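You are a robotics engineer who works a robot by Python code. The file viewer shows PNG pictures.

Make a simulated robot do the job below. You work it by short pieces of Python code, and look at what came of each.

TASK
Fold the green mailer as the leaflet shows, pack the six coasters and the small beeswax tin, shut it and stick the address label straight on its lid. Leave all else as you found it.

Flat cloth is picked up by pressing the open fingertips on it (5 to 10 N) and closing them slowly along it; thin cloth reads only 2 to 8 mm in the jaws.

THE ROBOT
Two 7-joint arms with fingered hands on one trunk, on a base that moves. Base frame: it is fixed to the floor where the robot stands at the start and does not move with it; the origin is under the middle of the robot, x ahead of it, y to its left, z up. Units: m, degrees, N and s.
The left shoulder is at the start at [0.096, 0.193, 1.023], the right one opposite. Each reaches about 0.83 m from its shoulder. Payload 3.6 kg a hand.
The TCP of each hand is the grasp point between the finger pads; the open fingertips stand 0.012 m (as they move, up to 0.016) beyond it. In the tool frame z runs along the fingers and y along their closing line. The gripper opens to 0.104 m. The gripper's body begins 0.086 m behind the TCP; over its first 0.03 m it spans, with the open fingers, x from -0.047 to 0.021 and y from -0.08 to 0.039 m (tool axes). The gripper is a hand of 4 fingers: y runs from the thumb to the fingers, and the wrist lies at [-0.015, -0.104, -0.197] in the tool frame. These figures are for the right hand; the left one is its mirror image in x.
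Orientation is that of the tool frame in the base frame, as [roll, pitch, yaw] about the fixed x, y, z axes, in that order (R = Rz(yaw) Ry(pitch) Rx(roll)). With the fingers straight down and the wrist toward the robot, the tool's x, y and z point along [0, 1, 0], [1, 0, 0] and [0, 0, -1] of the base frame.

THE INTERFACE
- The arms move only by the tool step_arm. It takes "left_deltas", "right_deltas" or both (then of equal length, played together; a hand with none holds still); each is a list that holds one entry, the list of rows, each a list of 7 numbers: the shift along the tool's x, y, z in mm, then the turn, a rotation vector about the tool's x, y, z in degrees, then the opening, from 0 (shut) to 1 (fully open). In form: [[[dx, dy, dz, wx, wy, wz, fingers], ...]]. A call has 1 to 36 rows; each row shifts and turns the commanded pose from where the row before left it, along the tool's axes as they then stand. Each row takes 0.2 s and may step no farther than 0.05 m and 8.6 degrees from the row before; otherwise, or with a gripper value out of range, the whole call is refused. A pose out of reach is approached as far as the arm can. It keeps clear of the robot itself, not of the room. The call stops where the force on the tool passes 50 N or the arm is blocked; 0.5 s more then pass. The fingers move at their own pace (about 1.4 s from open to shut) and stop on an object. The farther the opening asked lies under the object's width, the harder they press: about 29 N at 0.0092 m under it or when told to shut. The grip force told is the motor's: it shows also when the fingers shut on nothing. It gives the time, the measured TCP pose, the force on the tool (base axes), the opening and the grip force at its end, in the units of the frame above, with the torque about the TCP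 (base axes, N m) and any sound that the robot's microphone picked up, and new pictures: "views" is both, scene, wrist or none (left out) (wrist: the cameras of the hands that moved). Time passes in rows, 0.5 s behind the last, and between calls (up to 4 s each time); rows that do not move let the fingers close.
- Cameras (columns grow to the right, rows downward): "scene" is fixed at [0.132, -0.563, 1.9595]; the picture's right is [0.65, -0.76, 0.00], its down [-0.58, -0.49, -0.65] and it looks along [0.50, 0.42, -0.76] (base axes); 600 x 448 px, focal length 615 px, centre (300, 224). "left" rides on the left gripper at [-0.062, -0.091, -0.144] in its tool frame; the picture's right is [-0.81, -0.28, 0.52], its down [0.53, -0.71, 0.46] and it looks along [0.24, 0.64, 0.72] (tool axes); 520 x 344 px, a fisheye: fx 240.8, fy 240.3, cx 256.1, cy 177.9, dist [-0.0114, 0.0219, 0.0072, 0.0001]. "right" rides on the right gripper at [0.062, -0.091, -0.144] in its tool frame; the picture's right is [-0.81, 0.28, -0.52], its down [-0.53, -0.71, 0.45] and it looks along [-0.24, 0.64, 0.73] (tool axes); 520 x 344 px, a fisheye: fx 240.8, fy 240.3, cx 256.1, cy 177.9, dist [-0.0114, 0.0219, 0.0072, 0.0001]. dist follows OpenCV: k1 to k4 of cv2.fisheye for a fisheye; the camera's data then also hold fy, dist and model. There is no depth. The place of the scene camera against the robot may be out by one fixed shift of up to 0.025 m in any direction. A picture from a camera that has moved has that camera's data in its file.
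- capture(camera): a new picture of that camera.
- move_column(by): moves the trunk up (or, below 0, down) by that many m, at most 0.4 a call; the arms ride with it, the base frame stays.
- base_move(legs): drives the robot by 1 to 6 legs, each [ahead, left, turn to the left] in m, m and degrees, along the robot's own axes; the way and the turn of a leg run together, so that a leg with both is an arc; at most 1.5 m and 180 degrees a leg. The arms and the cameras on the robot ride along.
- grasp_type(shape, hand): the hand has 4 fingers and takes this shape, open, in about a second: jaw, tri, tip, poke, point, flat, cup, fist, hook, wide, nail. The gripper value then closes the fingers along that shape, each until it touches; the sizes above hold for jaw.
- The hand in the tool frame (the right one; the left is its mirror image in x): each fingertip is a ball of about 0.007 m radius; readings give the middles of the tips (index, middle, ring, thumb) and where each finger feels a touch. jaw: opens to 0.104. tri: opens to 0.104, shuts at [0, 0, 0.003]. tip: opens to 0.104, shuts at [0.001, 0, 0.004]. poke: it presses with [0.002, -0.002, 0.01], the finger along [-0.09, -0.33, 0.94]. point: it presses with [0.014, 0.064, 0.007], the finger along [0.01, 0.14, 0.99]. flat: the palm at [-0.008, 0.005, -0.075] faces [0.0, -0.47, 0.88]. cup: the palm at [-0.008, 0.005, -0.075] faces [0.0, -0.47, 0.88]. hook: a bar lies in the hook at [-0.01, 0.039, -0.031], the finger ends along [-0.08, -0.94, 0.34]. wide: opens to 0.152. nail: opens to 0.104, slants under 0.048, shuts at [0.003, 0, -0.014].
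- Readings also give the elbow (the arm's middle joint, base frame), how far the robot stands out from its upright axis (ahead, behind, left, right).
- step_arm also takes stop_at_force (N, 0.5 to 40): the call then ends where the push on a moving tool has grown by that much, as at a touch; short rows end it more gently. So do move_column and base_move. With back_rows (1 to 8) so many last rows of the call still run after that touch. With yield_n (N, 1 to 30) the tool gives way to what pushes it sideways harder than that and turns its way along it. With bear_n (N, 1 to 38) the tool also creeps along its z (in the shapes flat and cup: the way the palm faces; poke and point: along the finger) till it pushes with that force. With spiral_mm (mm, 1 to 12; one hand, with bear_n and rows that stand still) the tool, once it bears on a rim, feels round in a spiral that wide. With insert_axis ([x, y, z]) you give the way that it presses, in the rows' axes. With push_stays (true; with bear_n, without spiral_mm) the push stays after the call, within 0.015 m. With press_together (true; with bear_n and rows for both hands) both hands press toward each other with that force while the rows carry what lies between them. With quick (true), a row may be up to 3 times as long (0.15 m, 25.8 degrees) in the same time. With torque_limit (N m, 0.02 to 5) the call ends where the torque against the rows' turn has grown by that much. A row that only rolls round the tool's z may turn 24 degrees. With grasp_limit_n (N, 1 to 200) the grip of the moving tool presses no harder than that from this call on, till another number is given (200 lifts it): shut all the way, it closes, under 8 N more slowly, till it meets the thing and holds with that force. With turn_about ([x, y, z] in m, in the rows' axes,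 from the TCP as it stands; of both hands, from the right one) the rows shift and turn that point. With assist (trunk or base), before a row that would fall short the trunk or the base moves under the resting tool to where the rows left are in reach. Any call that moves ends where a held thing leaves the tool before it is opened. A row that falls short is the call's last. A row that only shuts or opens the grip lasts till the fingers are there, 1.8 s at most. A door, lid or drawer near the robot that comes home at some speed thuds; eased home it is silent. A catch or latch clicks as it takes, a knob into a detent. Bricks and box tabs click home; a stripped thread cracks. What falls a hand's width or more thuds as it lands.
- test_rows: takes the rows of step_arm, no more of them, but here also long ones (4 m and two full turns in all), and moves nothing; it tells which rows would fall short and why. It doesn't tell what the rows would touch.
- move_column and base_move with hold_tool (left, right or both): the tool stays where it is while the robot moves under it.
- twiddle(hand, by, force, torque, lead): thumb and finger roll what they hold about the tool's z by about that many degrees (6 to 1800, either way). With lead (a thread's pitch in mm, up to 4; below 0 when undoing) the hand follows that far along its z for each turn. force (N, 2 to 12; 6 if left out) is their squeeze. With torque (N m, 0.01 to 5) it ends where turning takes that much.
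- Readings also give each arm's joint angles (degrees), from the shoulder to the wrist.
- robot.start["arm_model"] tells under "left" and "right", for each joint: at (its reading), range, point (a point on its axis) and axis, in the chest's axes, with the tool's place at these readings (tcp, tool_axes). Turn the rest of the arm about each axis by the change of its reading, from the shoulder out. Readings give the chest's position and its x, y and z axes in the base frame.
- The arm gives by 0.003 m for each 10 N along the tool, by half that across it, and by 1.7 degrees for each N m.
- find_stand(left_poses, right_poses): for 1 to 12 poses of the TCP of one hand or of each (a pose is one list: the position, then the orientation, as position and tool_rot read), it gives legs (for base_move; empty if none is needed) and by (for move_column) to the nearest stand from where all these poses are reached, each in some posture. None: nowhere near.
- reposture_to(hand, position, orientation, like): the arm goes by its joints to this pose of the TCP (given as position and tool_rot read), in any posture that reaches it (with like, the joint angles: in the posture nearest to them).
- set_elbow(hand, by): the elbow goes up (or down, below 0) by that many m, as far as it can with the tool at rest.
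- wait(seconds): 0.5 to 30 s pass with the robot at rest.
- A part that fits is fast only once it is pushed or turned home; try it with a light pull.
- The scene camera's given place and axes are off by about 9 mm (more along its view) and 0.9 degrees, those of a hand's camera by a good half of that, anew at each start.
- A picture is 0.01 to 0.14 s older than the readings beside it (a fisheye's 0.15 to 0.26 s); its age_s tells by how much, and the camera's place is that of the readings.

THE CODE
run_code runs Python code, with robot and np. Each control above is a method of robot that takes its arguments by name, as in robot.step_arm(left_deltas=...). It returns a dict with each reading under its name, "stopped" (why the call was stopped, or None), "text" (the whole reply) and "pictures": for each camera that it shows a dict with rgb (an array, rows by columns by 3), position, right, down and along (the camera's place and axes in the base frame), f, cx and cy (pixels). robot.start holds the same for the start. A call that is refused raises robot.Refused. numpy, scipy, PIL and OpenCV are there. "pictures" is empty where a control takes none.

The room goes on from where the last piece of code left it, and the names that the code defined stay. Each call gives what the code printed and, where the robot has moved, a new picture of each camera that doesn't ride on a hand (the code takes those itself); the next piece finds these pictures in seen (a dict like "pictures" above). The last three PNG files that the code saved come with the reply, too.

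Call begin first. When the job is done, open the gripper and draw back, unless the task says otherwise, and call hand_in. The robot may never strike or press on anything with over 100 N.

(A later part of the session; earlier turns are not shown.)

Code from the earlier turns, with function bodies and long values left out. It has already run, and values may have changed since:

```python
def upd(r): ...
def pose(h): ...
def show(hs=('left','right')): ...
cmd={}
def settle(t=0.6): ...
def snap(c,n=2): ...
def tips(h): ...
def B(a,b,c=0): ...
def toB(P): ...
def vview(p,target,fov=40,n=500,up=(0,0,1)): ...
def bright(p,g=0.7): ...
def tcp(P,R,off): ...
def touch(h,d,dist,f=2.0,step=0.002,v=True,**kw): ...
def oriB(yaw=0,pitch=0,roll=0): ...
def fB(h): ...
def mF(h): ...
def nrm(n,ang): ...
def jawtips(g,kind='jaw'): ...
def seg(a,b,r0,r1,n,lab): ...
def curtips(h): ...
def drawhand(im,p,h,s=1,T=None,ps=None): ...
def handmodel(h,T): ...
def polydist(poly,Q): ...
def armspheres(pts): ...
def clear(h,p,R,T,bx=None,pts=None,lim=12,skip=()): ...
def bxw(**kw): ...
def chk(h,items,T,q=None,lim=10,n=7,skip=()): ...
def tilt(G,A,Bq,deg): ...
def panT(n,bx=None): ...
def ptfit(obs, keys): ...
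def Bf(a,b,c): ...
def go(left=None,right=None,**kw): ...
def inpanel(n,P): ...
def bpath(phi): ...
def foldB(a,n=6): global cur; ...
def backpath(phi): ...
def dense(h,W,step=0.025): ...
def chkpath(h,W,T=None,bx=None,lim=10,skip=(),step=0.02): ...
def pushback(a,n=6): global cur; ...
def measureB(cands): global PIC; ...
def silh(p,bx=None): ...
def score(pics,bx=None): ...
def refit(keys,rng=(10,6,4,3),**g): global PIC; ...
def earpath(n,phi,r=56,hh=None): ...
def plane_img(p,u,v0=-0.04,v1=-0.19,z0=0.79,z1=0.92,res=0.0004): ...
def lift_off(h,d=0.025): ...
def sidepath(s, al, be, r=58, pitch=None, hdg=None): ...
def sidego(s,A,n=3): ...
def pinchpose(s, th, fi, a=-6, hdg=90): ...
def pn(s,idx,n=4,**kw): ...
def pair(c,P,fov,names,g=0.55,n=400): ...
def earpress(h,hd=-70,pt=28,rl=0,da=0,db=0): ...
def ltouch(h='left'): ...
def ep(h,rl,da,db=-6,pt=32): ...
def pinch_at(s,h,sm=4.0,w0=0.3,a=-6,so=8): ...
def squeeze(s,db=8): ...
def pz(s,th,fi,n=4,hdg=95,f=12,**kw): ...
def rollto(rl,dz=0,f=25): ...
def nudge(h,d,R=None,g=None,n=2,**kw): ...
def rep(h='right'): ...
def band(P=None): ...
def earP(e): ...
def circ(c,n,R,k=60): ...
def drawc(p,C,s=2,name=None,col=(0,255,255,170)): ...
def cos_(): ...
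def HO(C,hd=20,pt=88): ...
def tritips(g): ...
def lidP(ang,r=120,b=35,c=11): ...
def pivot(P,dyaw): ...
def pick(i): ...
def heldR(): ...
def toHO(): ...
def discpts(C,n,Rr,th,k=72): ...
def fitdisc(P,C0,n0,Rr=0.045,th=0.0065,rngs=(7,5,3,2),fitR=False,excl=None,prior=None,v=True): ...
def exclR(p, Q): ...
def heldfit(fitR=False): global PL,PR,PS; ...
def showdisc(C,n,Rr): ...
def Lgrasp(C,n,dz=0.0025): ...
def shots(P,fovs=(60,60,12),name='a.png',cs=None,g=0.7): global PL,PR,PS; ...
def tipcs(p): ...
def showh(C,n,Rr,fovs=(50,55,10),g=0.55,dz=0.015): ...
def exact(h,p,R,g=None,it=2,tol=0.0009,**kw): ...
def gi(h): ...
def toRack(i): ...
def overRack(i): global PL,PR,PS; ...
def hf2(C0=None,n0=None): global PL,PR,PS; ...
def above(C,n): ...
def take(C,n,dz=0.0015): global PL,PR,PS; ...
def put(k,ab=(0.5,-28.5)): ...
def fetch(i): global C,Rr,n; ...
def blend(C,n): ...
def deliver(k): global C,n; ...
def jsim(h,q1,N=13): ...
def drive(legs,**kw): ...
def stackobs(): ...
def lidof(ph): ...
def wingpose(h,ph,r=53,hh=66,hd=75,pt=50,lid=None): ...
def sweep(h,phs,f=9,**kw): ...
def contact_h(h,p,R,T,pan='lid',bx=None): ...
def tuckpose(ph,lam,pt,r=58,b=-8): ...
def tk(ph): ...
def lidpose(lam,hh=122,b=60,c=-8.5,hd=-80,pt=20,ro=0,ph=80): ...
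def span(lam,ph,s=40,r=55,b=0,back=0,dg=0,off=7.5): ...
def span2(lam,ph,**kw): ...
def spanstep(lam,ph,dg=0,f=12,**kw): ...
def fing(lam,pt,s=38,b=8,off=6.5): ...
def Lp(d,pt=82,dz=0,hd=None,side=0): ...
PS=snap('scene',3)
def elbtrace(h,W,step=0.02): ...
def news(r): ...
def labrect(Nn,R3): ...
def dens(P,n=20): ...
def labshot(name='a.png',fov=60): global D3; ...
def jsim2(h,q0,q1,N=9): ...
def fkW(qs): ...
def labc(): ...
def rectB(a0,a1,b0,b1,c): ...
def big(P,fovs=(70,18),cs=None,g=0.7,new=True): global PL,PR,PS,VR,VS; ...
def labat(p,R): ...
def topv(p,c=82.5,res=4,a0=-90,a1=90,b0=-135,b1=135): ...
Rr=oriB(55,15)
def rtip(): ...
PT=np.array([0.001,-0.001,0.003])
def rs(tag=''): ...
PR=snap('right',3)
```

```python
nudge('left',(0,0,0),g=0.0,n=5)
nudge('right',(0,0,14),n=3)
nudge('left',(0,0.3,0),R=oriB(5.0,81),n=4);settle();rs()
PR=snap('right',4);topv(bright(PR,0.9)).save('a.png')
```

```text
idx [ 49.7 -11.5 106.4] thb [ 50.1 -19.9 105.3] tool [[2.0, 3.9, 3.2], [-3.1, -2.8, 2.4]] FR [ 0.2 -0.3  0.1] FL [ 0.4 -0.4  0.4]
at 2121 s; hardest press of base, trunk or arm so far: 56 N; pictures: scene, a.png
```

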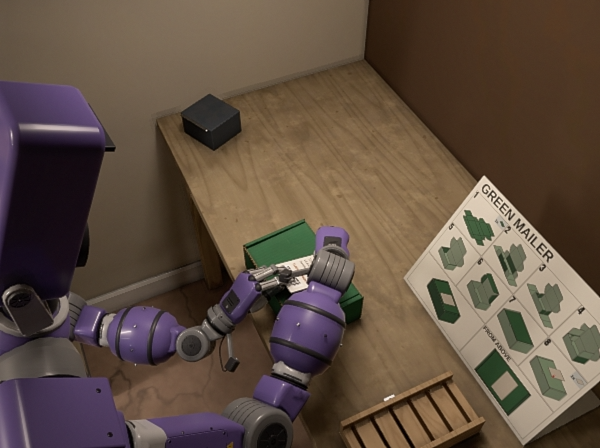

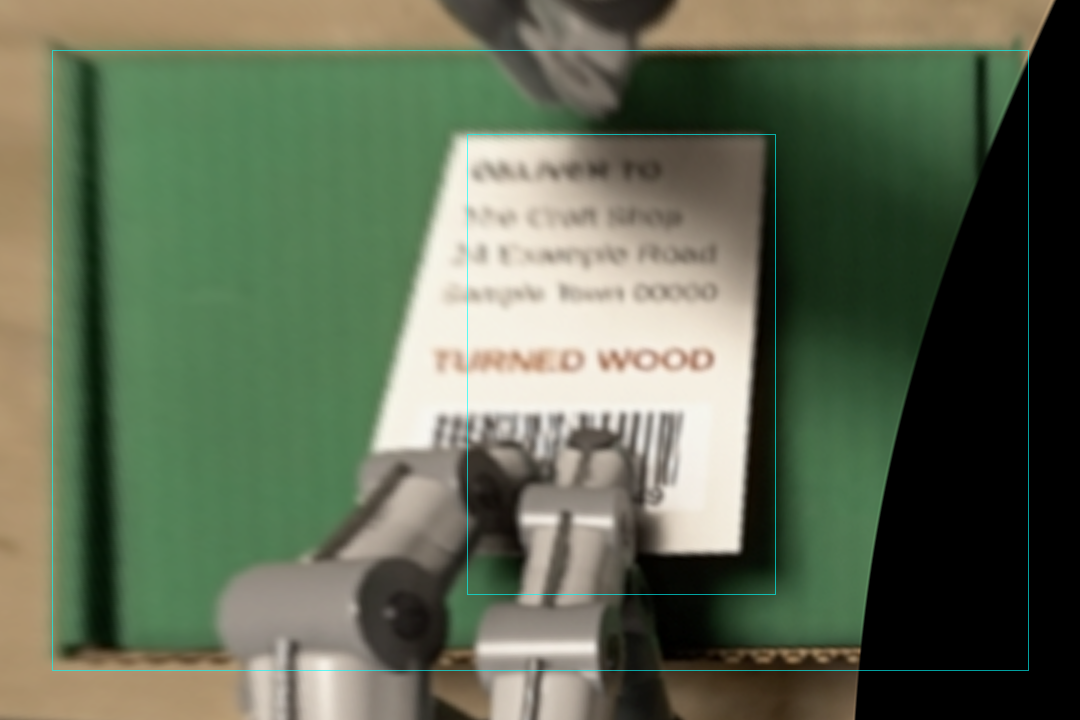

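```python
nudge('right',(-1.5,-1,-10),n=4);rs()
for i in range(14):
    nudge('right',(0,0,-1.0),n=1);rs(i)
    if mF('right')[2]>4.5: break
nudge('left',(0,0,0),g=0.07,n=4);rs('open')
nudge('left',(-7,0,-2),n=4);rs('back');print(toB(pose('left')[0]))
PR=snap('right',3);topv(bright(PR,0.9)).save('b.png');labshot('c.png',50)
```

```text
idx [ 48.2 -11.1  95.8] thb [ 48.6 -19.5  94.7] tool [[2.0, 3.9, 3.2], [-3.1, -2.8, 2.4]] FR [-0.3 -0.1  0. ] FL [-0.   0.1 -0.1]
0 idx [ 49.9 -12.6  95.2] thb [ 50.2 -20.9  94.1] tool [[2.0, 3.9, 3.2], [-3.1, -2.8, 2.4]] FR [ 0.1 -0.1  0.3] FL [ 0.   0.4 -0.1]
1 idx [ 49.9 -12.5  94.8] thb [ 50.2 -20.9  93.7] tool [[2.0, 3.9, 3.2], [-3.1, -2.8, 2.4]] FR [-0.1  0.2  1.7] FL [0.2 0.1 0.1]
2 idx [ 49.8 -12.5  94.7] thb [ 50.5 -22.1  93.5] tool [[2.0, 3.9, 3.2], [-4.1, -3.6, 2.3]] FR [ 0.2 -0.   2.7] FL [ 0.1 -0.1 -0. ]
3 idx [ 49.1 -13.   94.9] thb [ 50.  -22.1  94.8] tool [[2.0, 3.9, 3.2], [-4.0, -2.8, 1.5]] FR [ 0.2 -0.5  4.1] FL [ 0.3 -0.4 -0.1]
4 idx [ 49.3 -12.8  93.3] thb [ 50.1 -21.1  94.1] tool [[2.0, 3.9, 3.2], [-3.4, -2.0, 0.7]] FR [ 0.1 -0.5  4.8] FL [ 0.5 -0.2  0.1]
open idx [ 48.7 -11.4  92.5] thb [ 49.7 -19.5  94. ] tool [[2.1, 3.4, 3.7], [-3.4, -2.0, 0.7]] FR [0.  0.1 4.7] FL [-0.1  0.1 -0.2]
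back idx [ 48.7 -11.4  92.3] thb [ 49.7 -19.5  93.8] tool [[2.1, 3.4, 3.7], [-3.4, -2.0, 0.7]] FR [-0.1  0.2  3.9] FL [-0. -0.  0.]
[-53.4892 -21.6891 109.5   ]
at 2131 s; hardest press of base, trunk or arm so far: 56 N; pictures: scene, b.png, c.png
```

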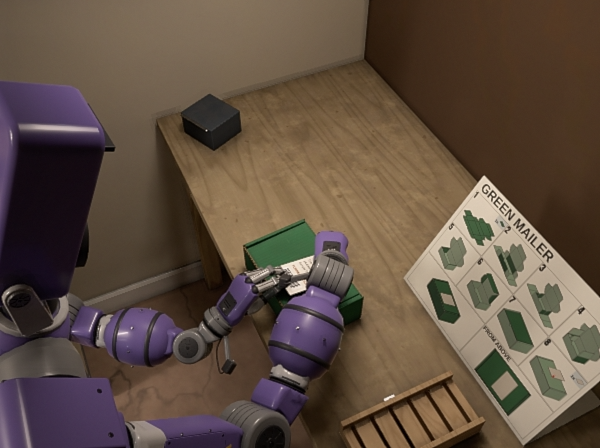

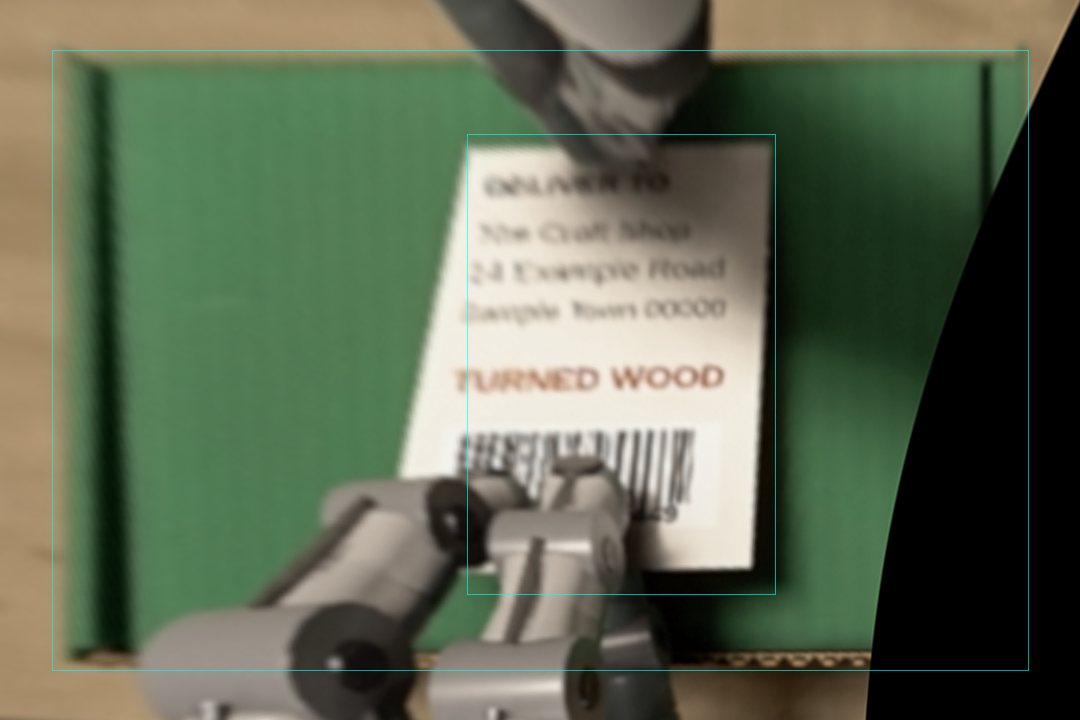

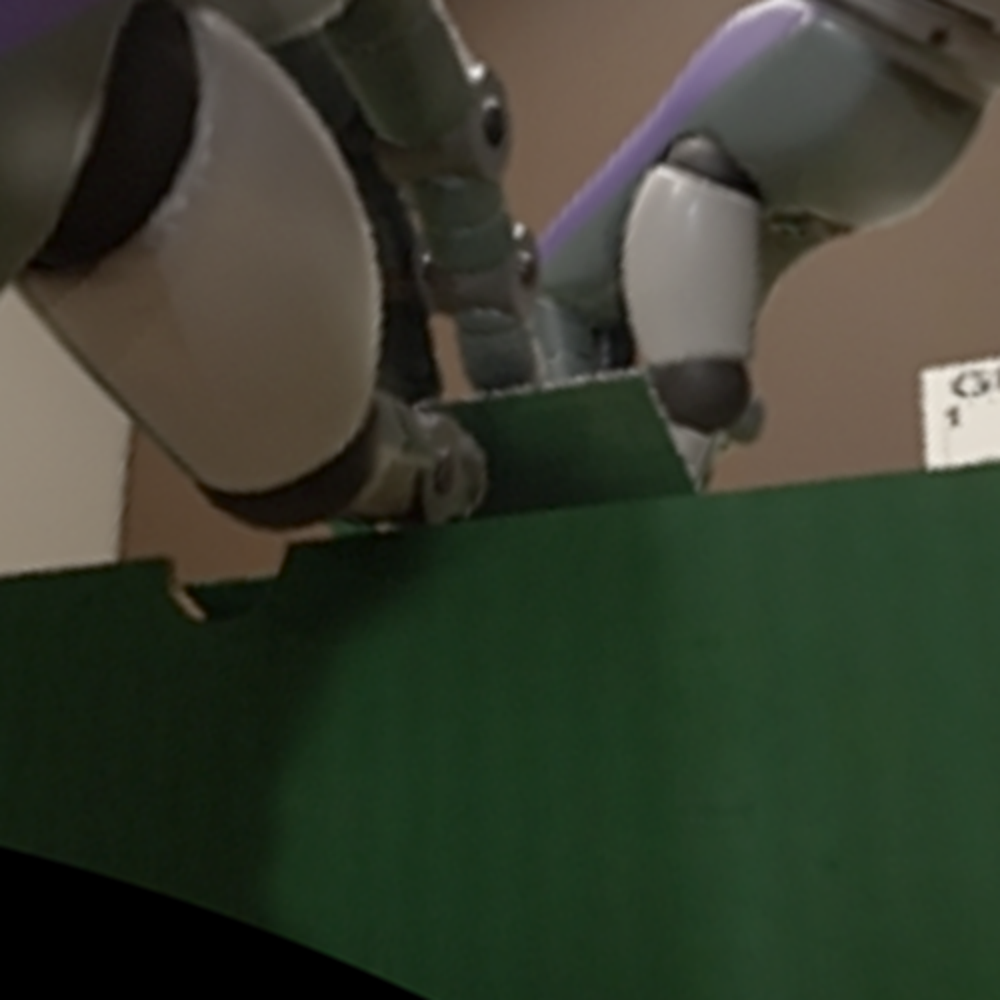

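```python
r=nudge('left',(-6,0,-3),n=4);rs('b1')
r=nudge('left',(-6,0,-2),n=4);rs('b2')
r=nudge('left',(-14,0,0),n=5);rs('b3');print(toB(pose('left')[0]))
settle();PR=snap('right',3);topv(bright(PR,0.9)).save('b.png');drawc(vview(bright(PR,0.8),B(0,-20,85),65,500),[],2).save('c.png')
```

```text
b1 idx [ 48.7 -11.4  92.2] thb [ 49.7 -19.5  93.7] tool [[2.1, 3.4, 3.7], [-3.4, -2.0, 0.7]] FR [-0.2  0.4  4.1] FL [0.3 0.3 0.3]
b2 idx [ 48.6 -11.4  92. ] thb [ 49.7 -19.5  93.5] tool [[2.1, 3.4, 3.7], [-3.4, -2.0, 0.7]] FR [-0.5  0.4  3.5] FL [-0.4 -0.1  0.3]
b3 idx [ 47.6 -13.   91. ] thb [ 48.6 -21.1  92.5] tool [[2.1, 3.4, 3.7], [-3.4, -2.0, 0.7]] FR [-0.4 -0.2  2.3] FL [ 0.1 -0.4 -0.1]
[-79.2878 -22.232  102.6   ]
at 2137 s; hardest press of base, trunk or arm so far: 56 N; pictures: scene, b.png, c.png
```

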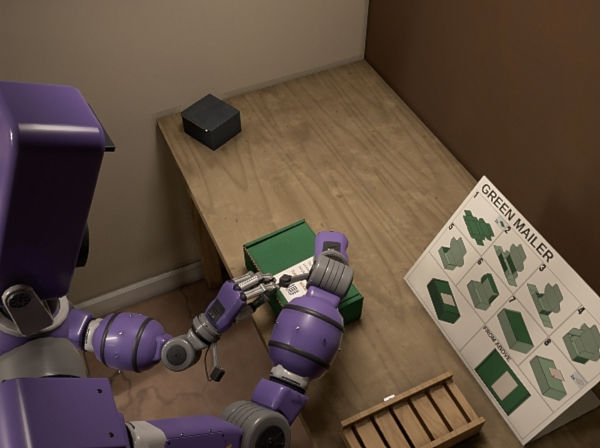

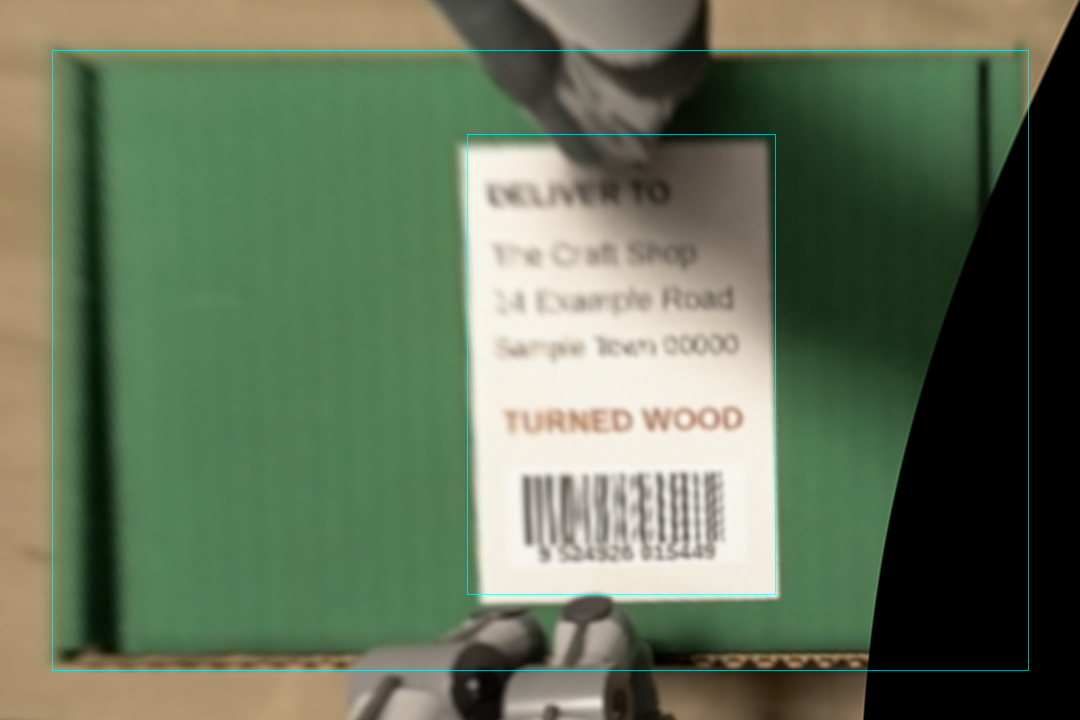

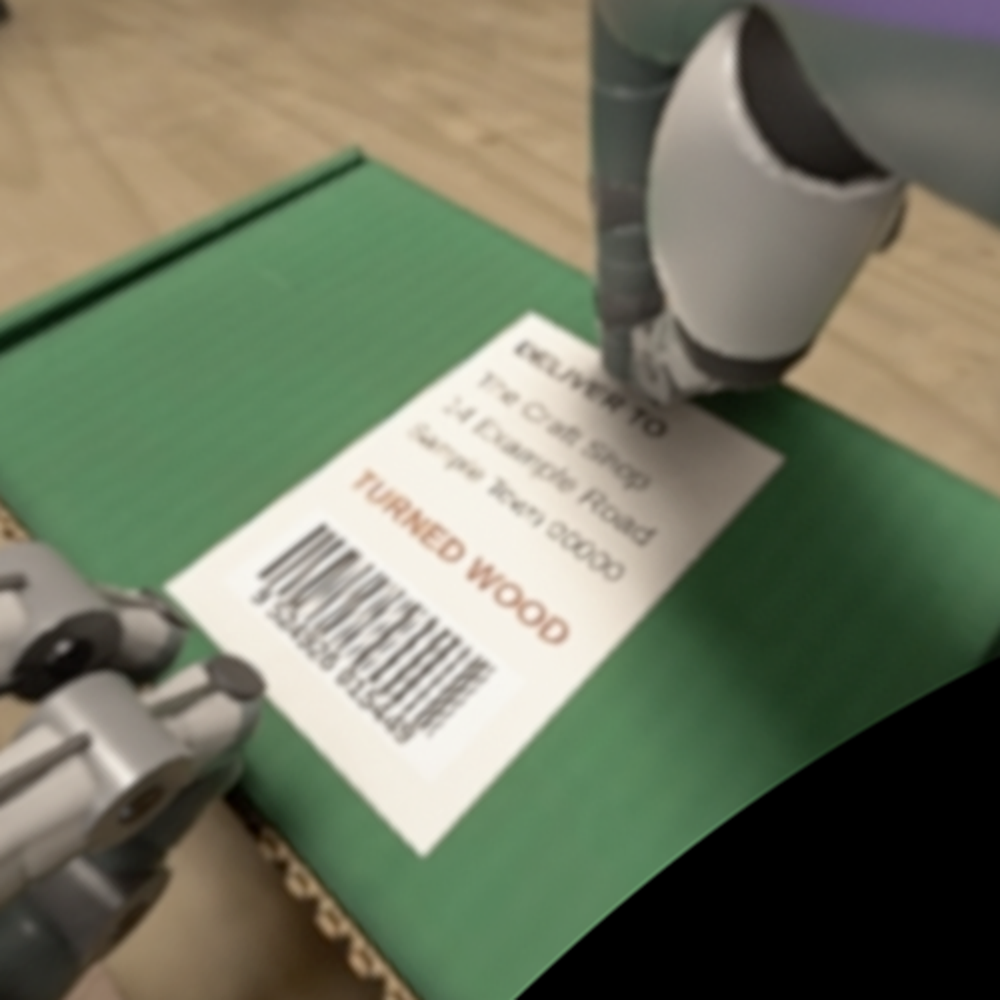

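```python
go(left=[(B(-100,-20,112),None),(B(-115,30,160),oriB(0,78))],step=0.012,stop_at_force=6)
def press(a,b,f=9,R=None,c0=99,hold=1.0):
    R=Rr if R is None else R
    go(right=[(tcp(B(a,b,c0),R,PT),R),(None,None,None,1)],step=0.015,v=False)
    r=touch('right',(0,0,-1),0.018,f=2.5,step=0.0015,v=False);c1=toB(tips('right')[0])[2]
    for i in range(10):
        F=mF('right')[2] if i else 0
        if F>f-1: break
        nudge('right',(0,0,-min(2.5,max(0.7,(f-F)*0.45))),n=1)
    upd(robot.wait(seconds=hold));print((a,b),'touch c',round(c1,1),end=' ');rs()
    p,_=cmd['right'];q=toB(p);go(right=[(B(q[0],q[1],c0+3),None,None,2)],step=0.006,v=False)
nudge('right',(0,0,10),n=3)
press(0,-20)
settle();PR=snap('right',3);topv(bright(PR,0.9)).save('b.png')
```

```text
left p [0.5558 0.2787 0.9587] z [ 0.98  0.09 -0.2 ] y [0.2  0.03 0.98] F [-0.3  0.5 -0.1] w 0.0095 gf 0.0 elb [0.1  0.44 0.89] q [  6  25 -28 128  70  44 -71]
  err left [-2.0434 -0.9939 -2.3   ] 0.6
(0, -20) touch c 89.3  idx [  0.5 -14.4  88.8] thb [  2.5 -23.6  90. ] tool [[2.1, 3.4, 3.7], [-4.8, -2.5, 0.9]] FR [-2.7 -0.9  7.8] FL [-0.   0.2  0.1]
at 2151 s; hardest press of base, trunk or arm so far: 56 N; pictures: scene, b.png
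```

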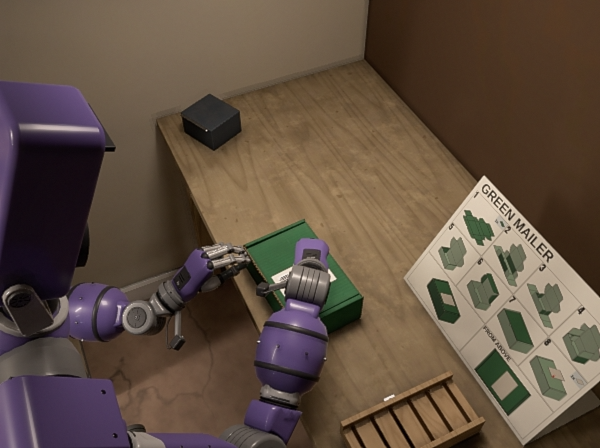

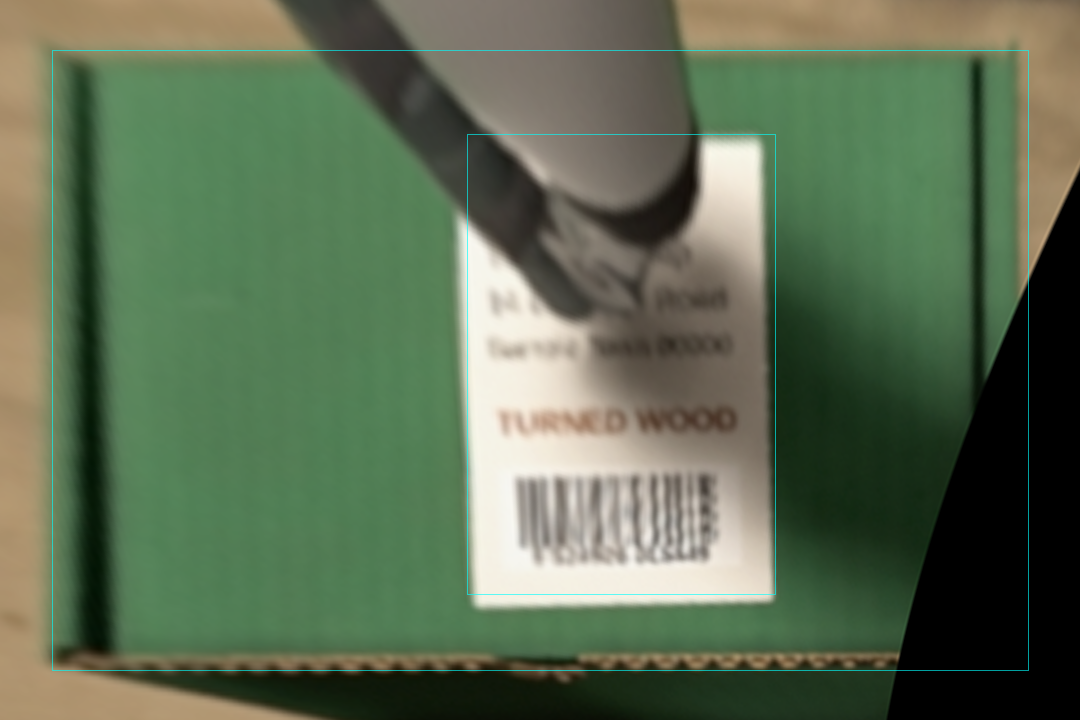

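```python
for a,b in ((23,-20),(44,-20),(44,6),(44,-47),(20,-47),(20,6)):
    press(a,b,hold=0.6)
settle();PR=snap('right',3);topv(bright(PR,0.9)).save('b.png');show(['right'])
```

```text
(23, -20) touch c 90.0  idx [ 16.6 -25.1  90.4] thb [ 31.7 -21.3  92.4] tool [[3.6, -8.7, -2.1], [-6.7, 3.1, -1.0]] FR [0.  0.4 7.8] FL [ 0.  -0.2  0. ]
(44, -20) touch c 89.6  idx [ 34.4 -28.   88.8] thb [ 53.9 -20.5  93.8] tool [[5.5, -12.1, -1.6], [-6.1, 5.9, -1.8]] FR [ 2.1 -1.3  9.4] FL [ 0.2  0.3 -0.2]
(44, 6) touch c 89.0  idx [38.9  3.  88.9] thb [51.2  3.9 91.4] tool [[3.0, -6.0, 0.9], [-6.5, 2.2, 0.6]] FR [-2.  -1.7  8.8] FL [-0.  -0.3 -0.1]
(44, -47) touch c 90.4  idx [ 41.4 -50.8  89. ] thb [ 53.  -52.1  93.1] tool [[2.5, -4.7, 1.7], [-7.7, 1.8, -0.7]] FR [-0.8 -1.6  8.8] FL [-0.3 -0.2 -0.1]
(20, -47) touch c 89.5  idx [ 16.2 -49.6  88.8] thb [ 27.3 -50.4  91.9] tool [[3.2, -3.8, 2.1], [-6.3, 2.5, 0.6]] FR [-2.  -0.8  8.1] FL [-0.  -0.1  0.1]
(20, 6) touch c 90.7  idx [16.5  5.  90.1] thb [27.   2.  93.1] tool [[3.2, -3.8, 2.1], [-7.1, 0.4, 0.3]] FR [-1.8 -2.9  8.5] FL [-0.2 -0.2  0.3]
right p [0.6953 0.2676 0.9021] z [ 0.13  0.23 -0.96] y [0.48 0.83 0.26] F [ 0.1 -0.3 -0.8] w 0.0 gf 20.4 elb [ 0.43 -0.07  0.98] q [ 75   5 -45  82  48 -61 -12]
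at 2205 s; hardest press of base, trunk or arm so far: 56 N; pictures: scene, b.png
```

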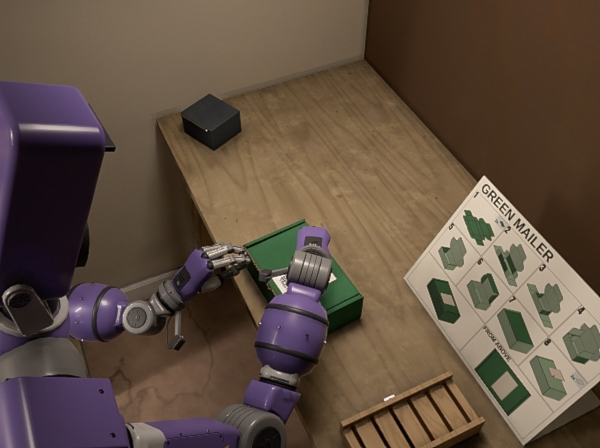

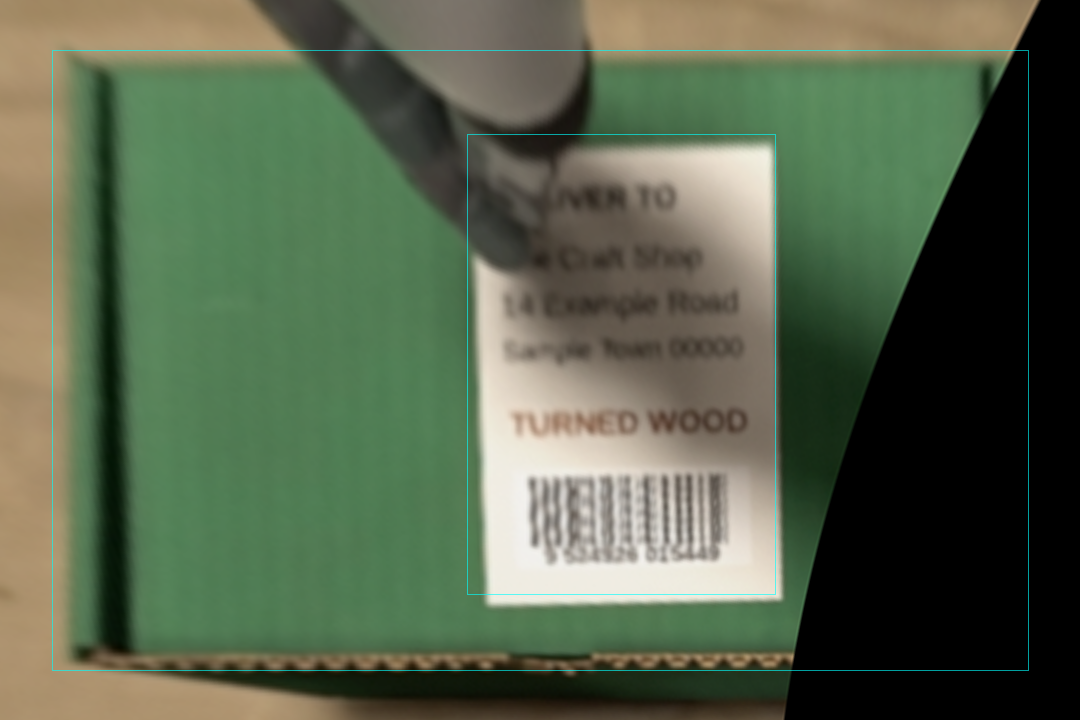

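```python
for a,b in ((-3,6),(-3,-47),(-26,-47),(-26,-20),(-26,6),(-50,6),(-50,-20),(-50,-47)):
    press(a,b,hold=0.6)
show(['right'])
go(right=[(tcp(B(-30,-47,120),Rr,PT),Rr),(tcp(B(75,0,160),Rr,PT),Rr)],step=0.015,v=False)
settle();PR=snap('right',3);topv(bright(PR,0.9)).save('b.png');drawc(vview(bright(PR,0.8),B(0,-10,85),80,500),[],2).save('c.png')
```

```text
(-3, 6) touch c 89.0  idx [-5.8  6.1 88.8] thb [ 4.4  2.9 91.1] tool [[3.1, -2.2, 2.1], [-7.1, 1.5, 0.7]] FR [-0.7 -1.7  7.9] FL [0.1 0.2 0.2]
(-3, -47) touch c 90.4  idx [ -4.  -47.8  88.7] thb [  5.3 -51.4  90.3] tool [[3.1, -2.2, 2.1], [-6.5, 0.6, 1.2]] FR [-2.  -3.   8.5] FL [-0.2  0.  -0. ]
(-26, -47) touch c 89.2  idx [-30.  -47.1  88.1] thb [-19.8 -50.   90.2] tool [[3.1, -2.2, 2.1], [-7.0, 1.7, 1.0]] FR [-1.2 -1.7  8.1] FL [-0.2 -0.1  0.4]
(-26, -20) touch c 88.0  idx [-27.9 -20.5  88.7] thb [-20.  -24.1  89.9] tool [[2.6, -0.8, 1.2], [-5.9, 1.0, 0.5]] FR [-1.9 -2.7  8.6] FL [ 0.1  0.1 -0.1]
(-26, 6) touch c 89.9  idx [-28.4   6.8  87.6] thb [-20.1   2.5  89.3] tool [[2.7, -0.6, 2.2], [-6.6, 1.0, 0.9]] FR [-1.  -1.4  8.1] FL [-0.1 -0.1 -0.3]
(-50, 6) touch c 87.9  idx [-52.7   5.7  87. ] thb [-45.3   2.9  89. ] tool [[2.6, -1.7, 2.5], [-5.1, 0.7, 1.1]] FR [-0.8 -1.3  8.3] FL [-0.2 -0.2  0.2]
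(-50, -20) touch c 86.5  idx [-52.1 -19.3  87.2] thb [-44.2 -23.5  89.3] tool [[2.6, -1.7, 2.5], [-6.3, -0.1, 0.8]] FR [-1.7 -2.7  9. ] FL [ 0.  -0.2  0.2]
(-50, -47) touch c 88.8  idx [-53.  -46.4  88.5] thb [-45.1 -50.6  90.6] tool [[2.6, -1.7, 2.5], [-6.3, -0.1, 0.8]] FR [-1.  -1.7  8.1] FL [-0.1  0.2  0.5]
right p [0.6305 0.2099 0.902 ] z [ 0.13  0.22 -0.97] y [0.48 0.84 0.26] F [-0.4 -0.6  0.4] w 0.0 gf 20.3 elb [ 0.4  -0.14  0.95] q [ 68  18 -45 105  48 -65  -4]
at 2275 s; hardest press of base, trunk or arm so far: 56 N; pictures: scene, b.png, c.png
```

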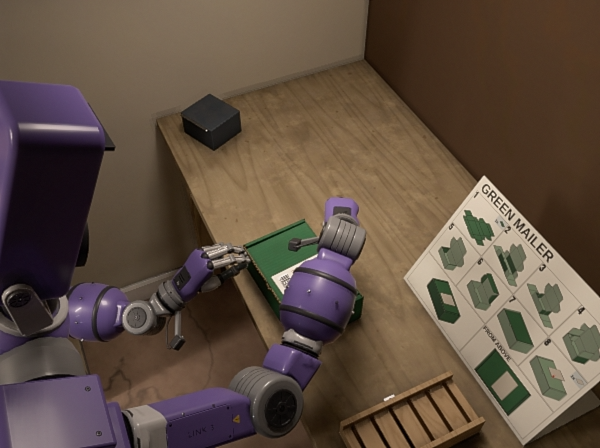

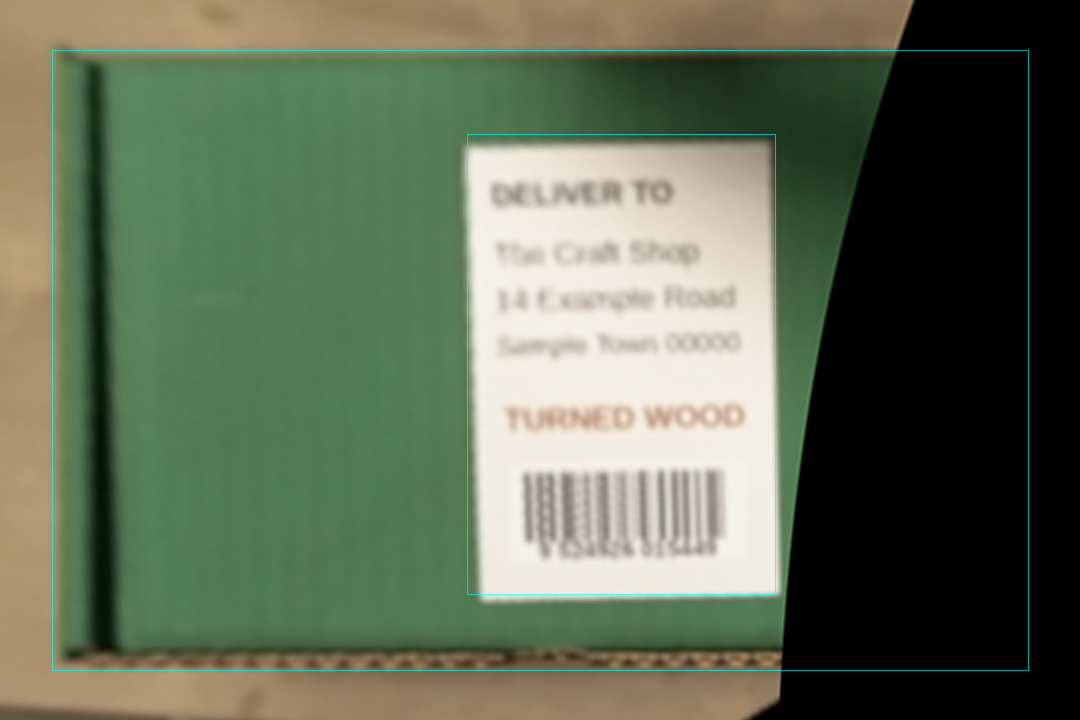

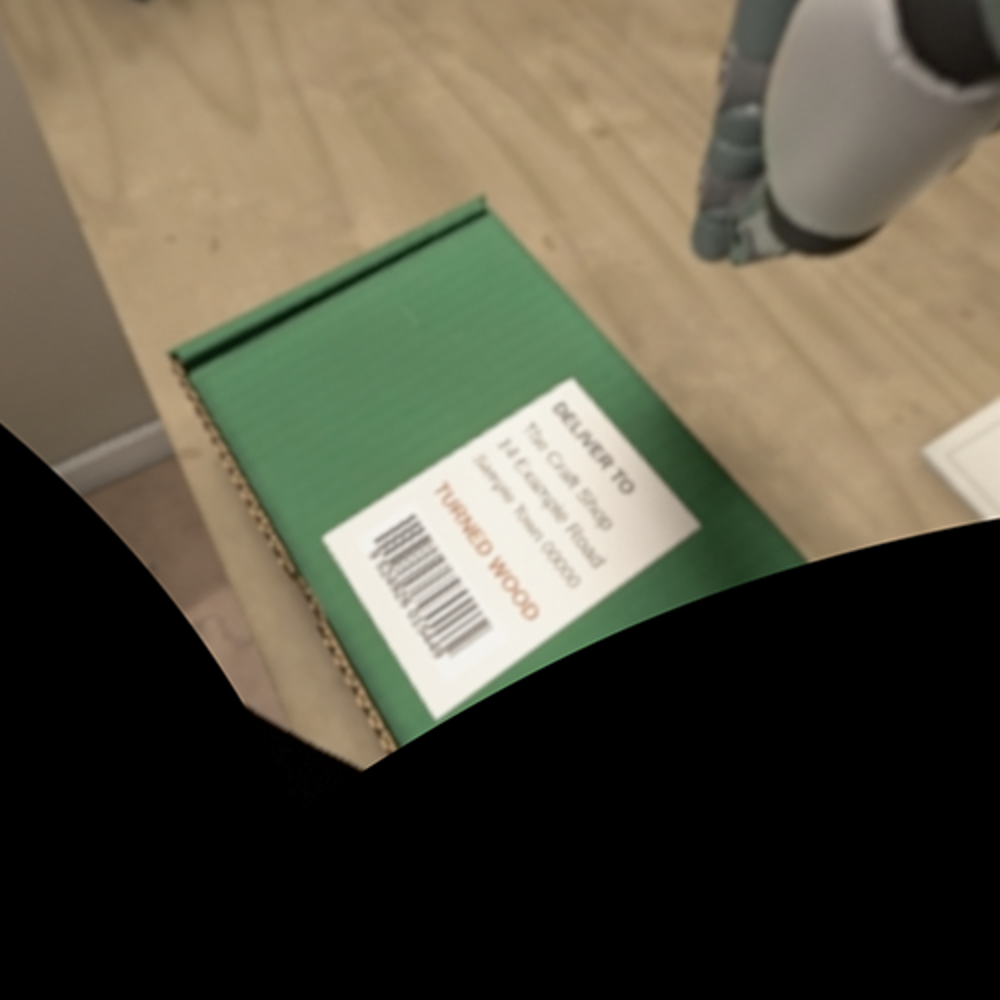

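```python
P0=PR;pose0=cmd['right']
go(right=[(tcp(B(-48,-2,125),Rr,PT),Rr),(tcp(B(-48,-2,98),Rr,PT),Rr),(None,None,None,1)],step=0.015,v=False)
r=touch('right',(0,0,-1),0.018,f=2.5,step=0.0015,v=False)
for i in range(6):
    nudge('right',(0,0,-0.8),n=1)
    if mF('right')[2]>3.5: break
rs('down')
for i in range(4):
    nudge('right',(0,2,0),n=2);rs(i)
nudge('right',(0,0,12),n=3)
go(right=[(tcp(B(-30,0,125),Rr,PT),Rr),pose0],step=0.015,v=False)
settle();PR=snap('right',3);topv(bright(PR,0.9)).save('b.png')
```

```text
down idx [-50.   -2.9  88.9] thb [-42.1  -7.1  91. ] tool [[2.6, -1.7, 2.5], [-6.3, -0.1, 0.8]] FR [-0.1 -0.4  4. ] FL [0.2 0.1 0. ]
0 idx [-51.4  -1.   88.4] thb [-43.5  -5.2  90.5] tool [[2.6, -1.7, 2.5], [-6.3, -0.1, 0.8]] FR [-0.4 -1.9  4.4] FL [-0.2 -0.1  0.1]
1 idx [-49.8   0.9  88.2] thb [-41.9  -3.3  90.3] tool [[2.6, -1.7, 2.5], [-6.3, -0.1, 0.8]] FR [-0.2 -1.8  4.7] FL [ 0.1 -0.1 -0.3]
2 idx [-50.3   2.8  88.5] thb [-42.4  -1.4  90.6] tool [[2.6, -1.7, 2.5], [-6.3, -0.1, 0.8]] FR [-0.2 -2.2  5. ] FL [ 0.3  0.2 -0.1]
3 idx [-49.8   4.4  87.7] thb [-41.9   0.2  89.8] tool [[2.6, -1.7, 2.5], [-6.3, -0.1, 0.8]] FR [-0.2 -2.2  4.8] FL [-0.2  0.1  0.2]
at 2295 s; hardest press of base, trunk or arm so far: 56 N; pictures: scene, b.png
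```

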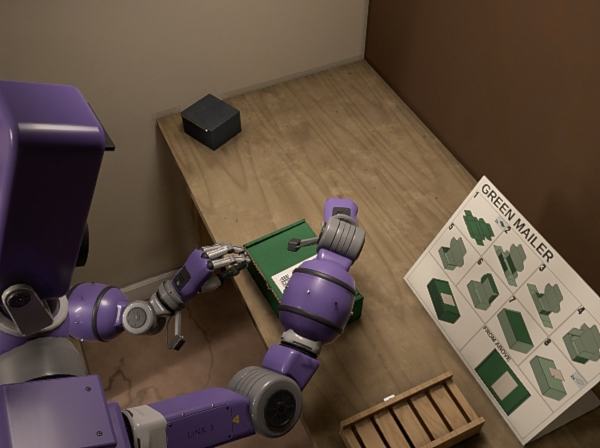

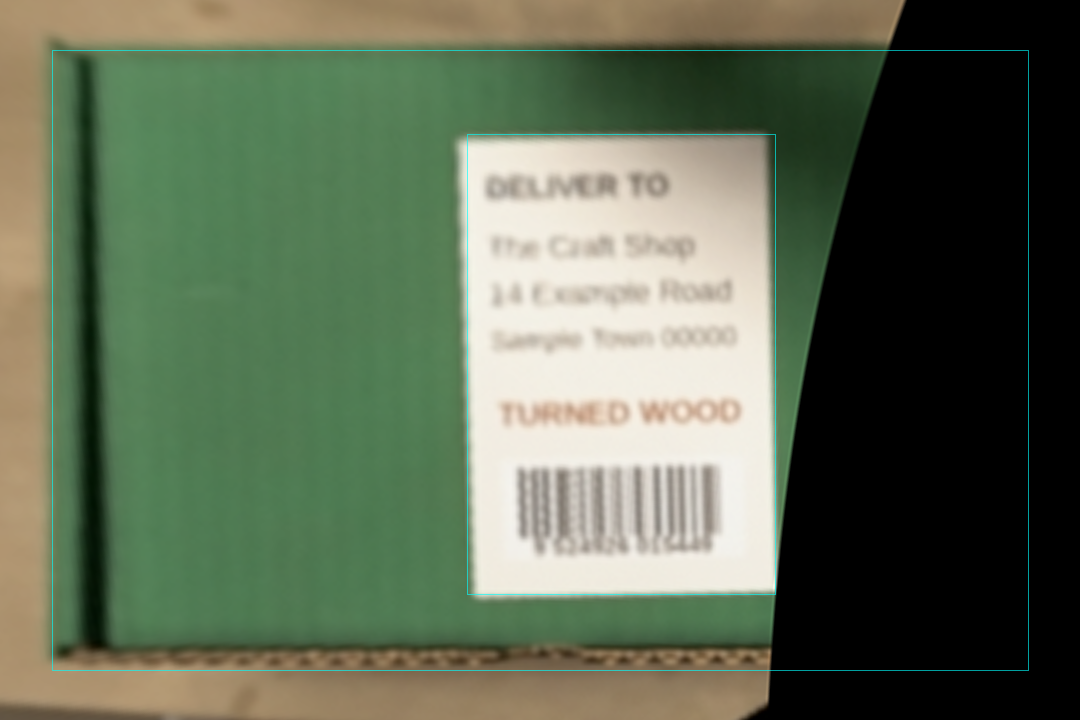

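```python
def wipe(b):
    go(right=[(tcp(B(-52,b,100),Rr,PT),Rr),(None,None,None,1)],step=0.02,v=False)
    touch('right',(0,0,-1),0.018,f=2.5,step=0.0015,v=False)
    for i in range(7):
        nudge('right',(0,0,-0.9),n=1)
        if mF('right')[2]>4.2: break
    out=[mF('right').round(1).tolist()]
    for k in range(3):
        r=nudge('right',(33,0,0.55),n=6);out.append(mF('right').round(1).tolist())
    print(b,out,toB(tips('right')[0]).round(1))
    nudge('right',(0,0,14),n=3)
go(right=[(tcp(B(-30,0,125),Rr,PT),Rr)],step=0.015,v=False)
wipe(10);wipe(-6)
settle();PR=snap('right',2);topv(bright(PR,0.9)).save('b.png')
```

```text
10 [[0.1, -0.3, 5.6], [-2.6, 0.0, 6.6], [-3.2, 0.3, 7.6], [-3.7, 0.3, 8.5]] [46.6 12.9 88.4]
-6 [[-0.6, -1.3, 4.4], [-1.7, -0.2, 3.7], [-1.1, 0.1, 2.7], [-1.8, 0.1, 4.4]] [45.2 -5.2 90.2]
at 2328 s; hardest press of base, trunk or arm so far: 56 N; pictures: scene, b.png
```

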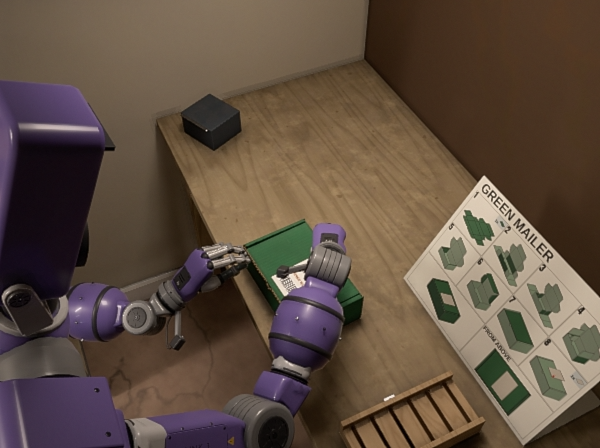

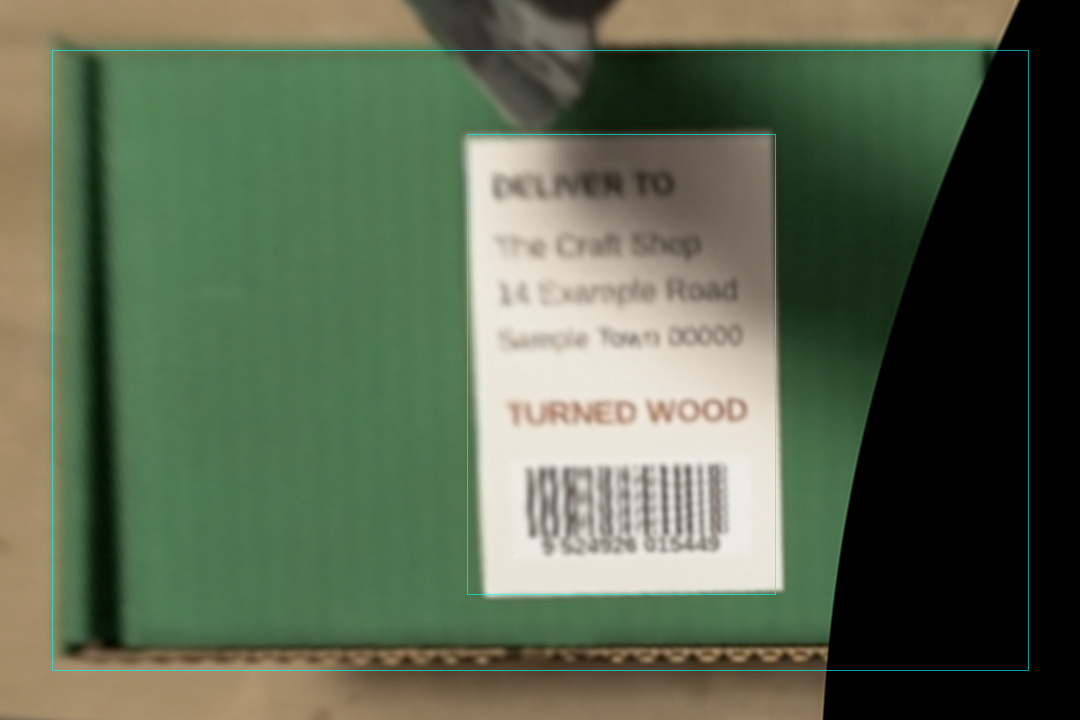

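```python
wipe(-20);wipe(-34);wipe(-49)
go(right=[(tcp(B(50,-60,130),Rr,PT),Rr),(tcp(B(50,-160,190),Rr,PT),Rr)],step=0.02,v=False);show()
big(B(0,0,70),fovs=(70,18),cs=[])
topv(bright(PS,0.9)).save('c.png')
```

```text
-20 [[-1.0, -1.0, 5.3], [-3.4, 0.0, 7.8], [-3.7, -0.1, 9.6], [-3.6, 0.1, 8.9]] [ 47.  -16.4  90.3]
-34 [[-1.1, -1.4, 7.9], [-2.7, -0.1, 7.4], [-3.4, -0.3, 7.5], [-2.9, -0.1, 7.0]] [ 45.1 -28.8  90.7]
-49 [[-0.4, -0.9, 5.8], [-2.7, -0.3, 6.0], [-2.1, 0.2, 5.0], [-2.2, -0.1, 4.3]] [ 46.5 -48.2  90.7]
left p [0.5577 0.2791 0.9585] z [ 0.98  0.09 -0.2 ] y [0.2  0.03 0.98] F [-0.1  0.   0.6] w 0.0095 gf 0.1 elb [0.11 0.44 0.9 ] q [  6  25 -28 127  70  44 -71]
right p [0.7396 0.1034 0.9958] z [ 0.13  0.22 -0.97] y [0.48 0.84 0.26] F [-1.1 -0.4 -0.5] w 0.0 gf 20.3 elb [ 0.45 -0.16  1.03] q [ 84  22 -34  84  69 -73 -23]
at 2380 s; hardest press of base, trunk or arm so far: 56 N; pictures: scene, a.png, b.png, c.png
```

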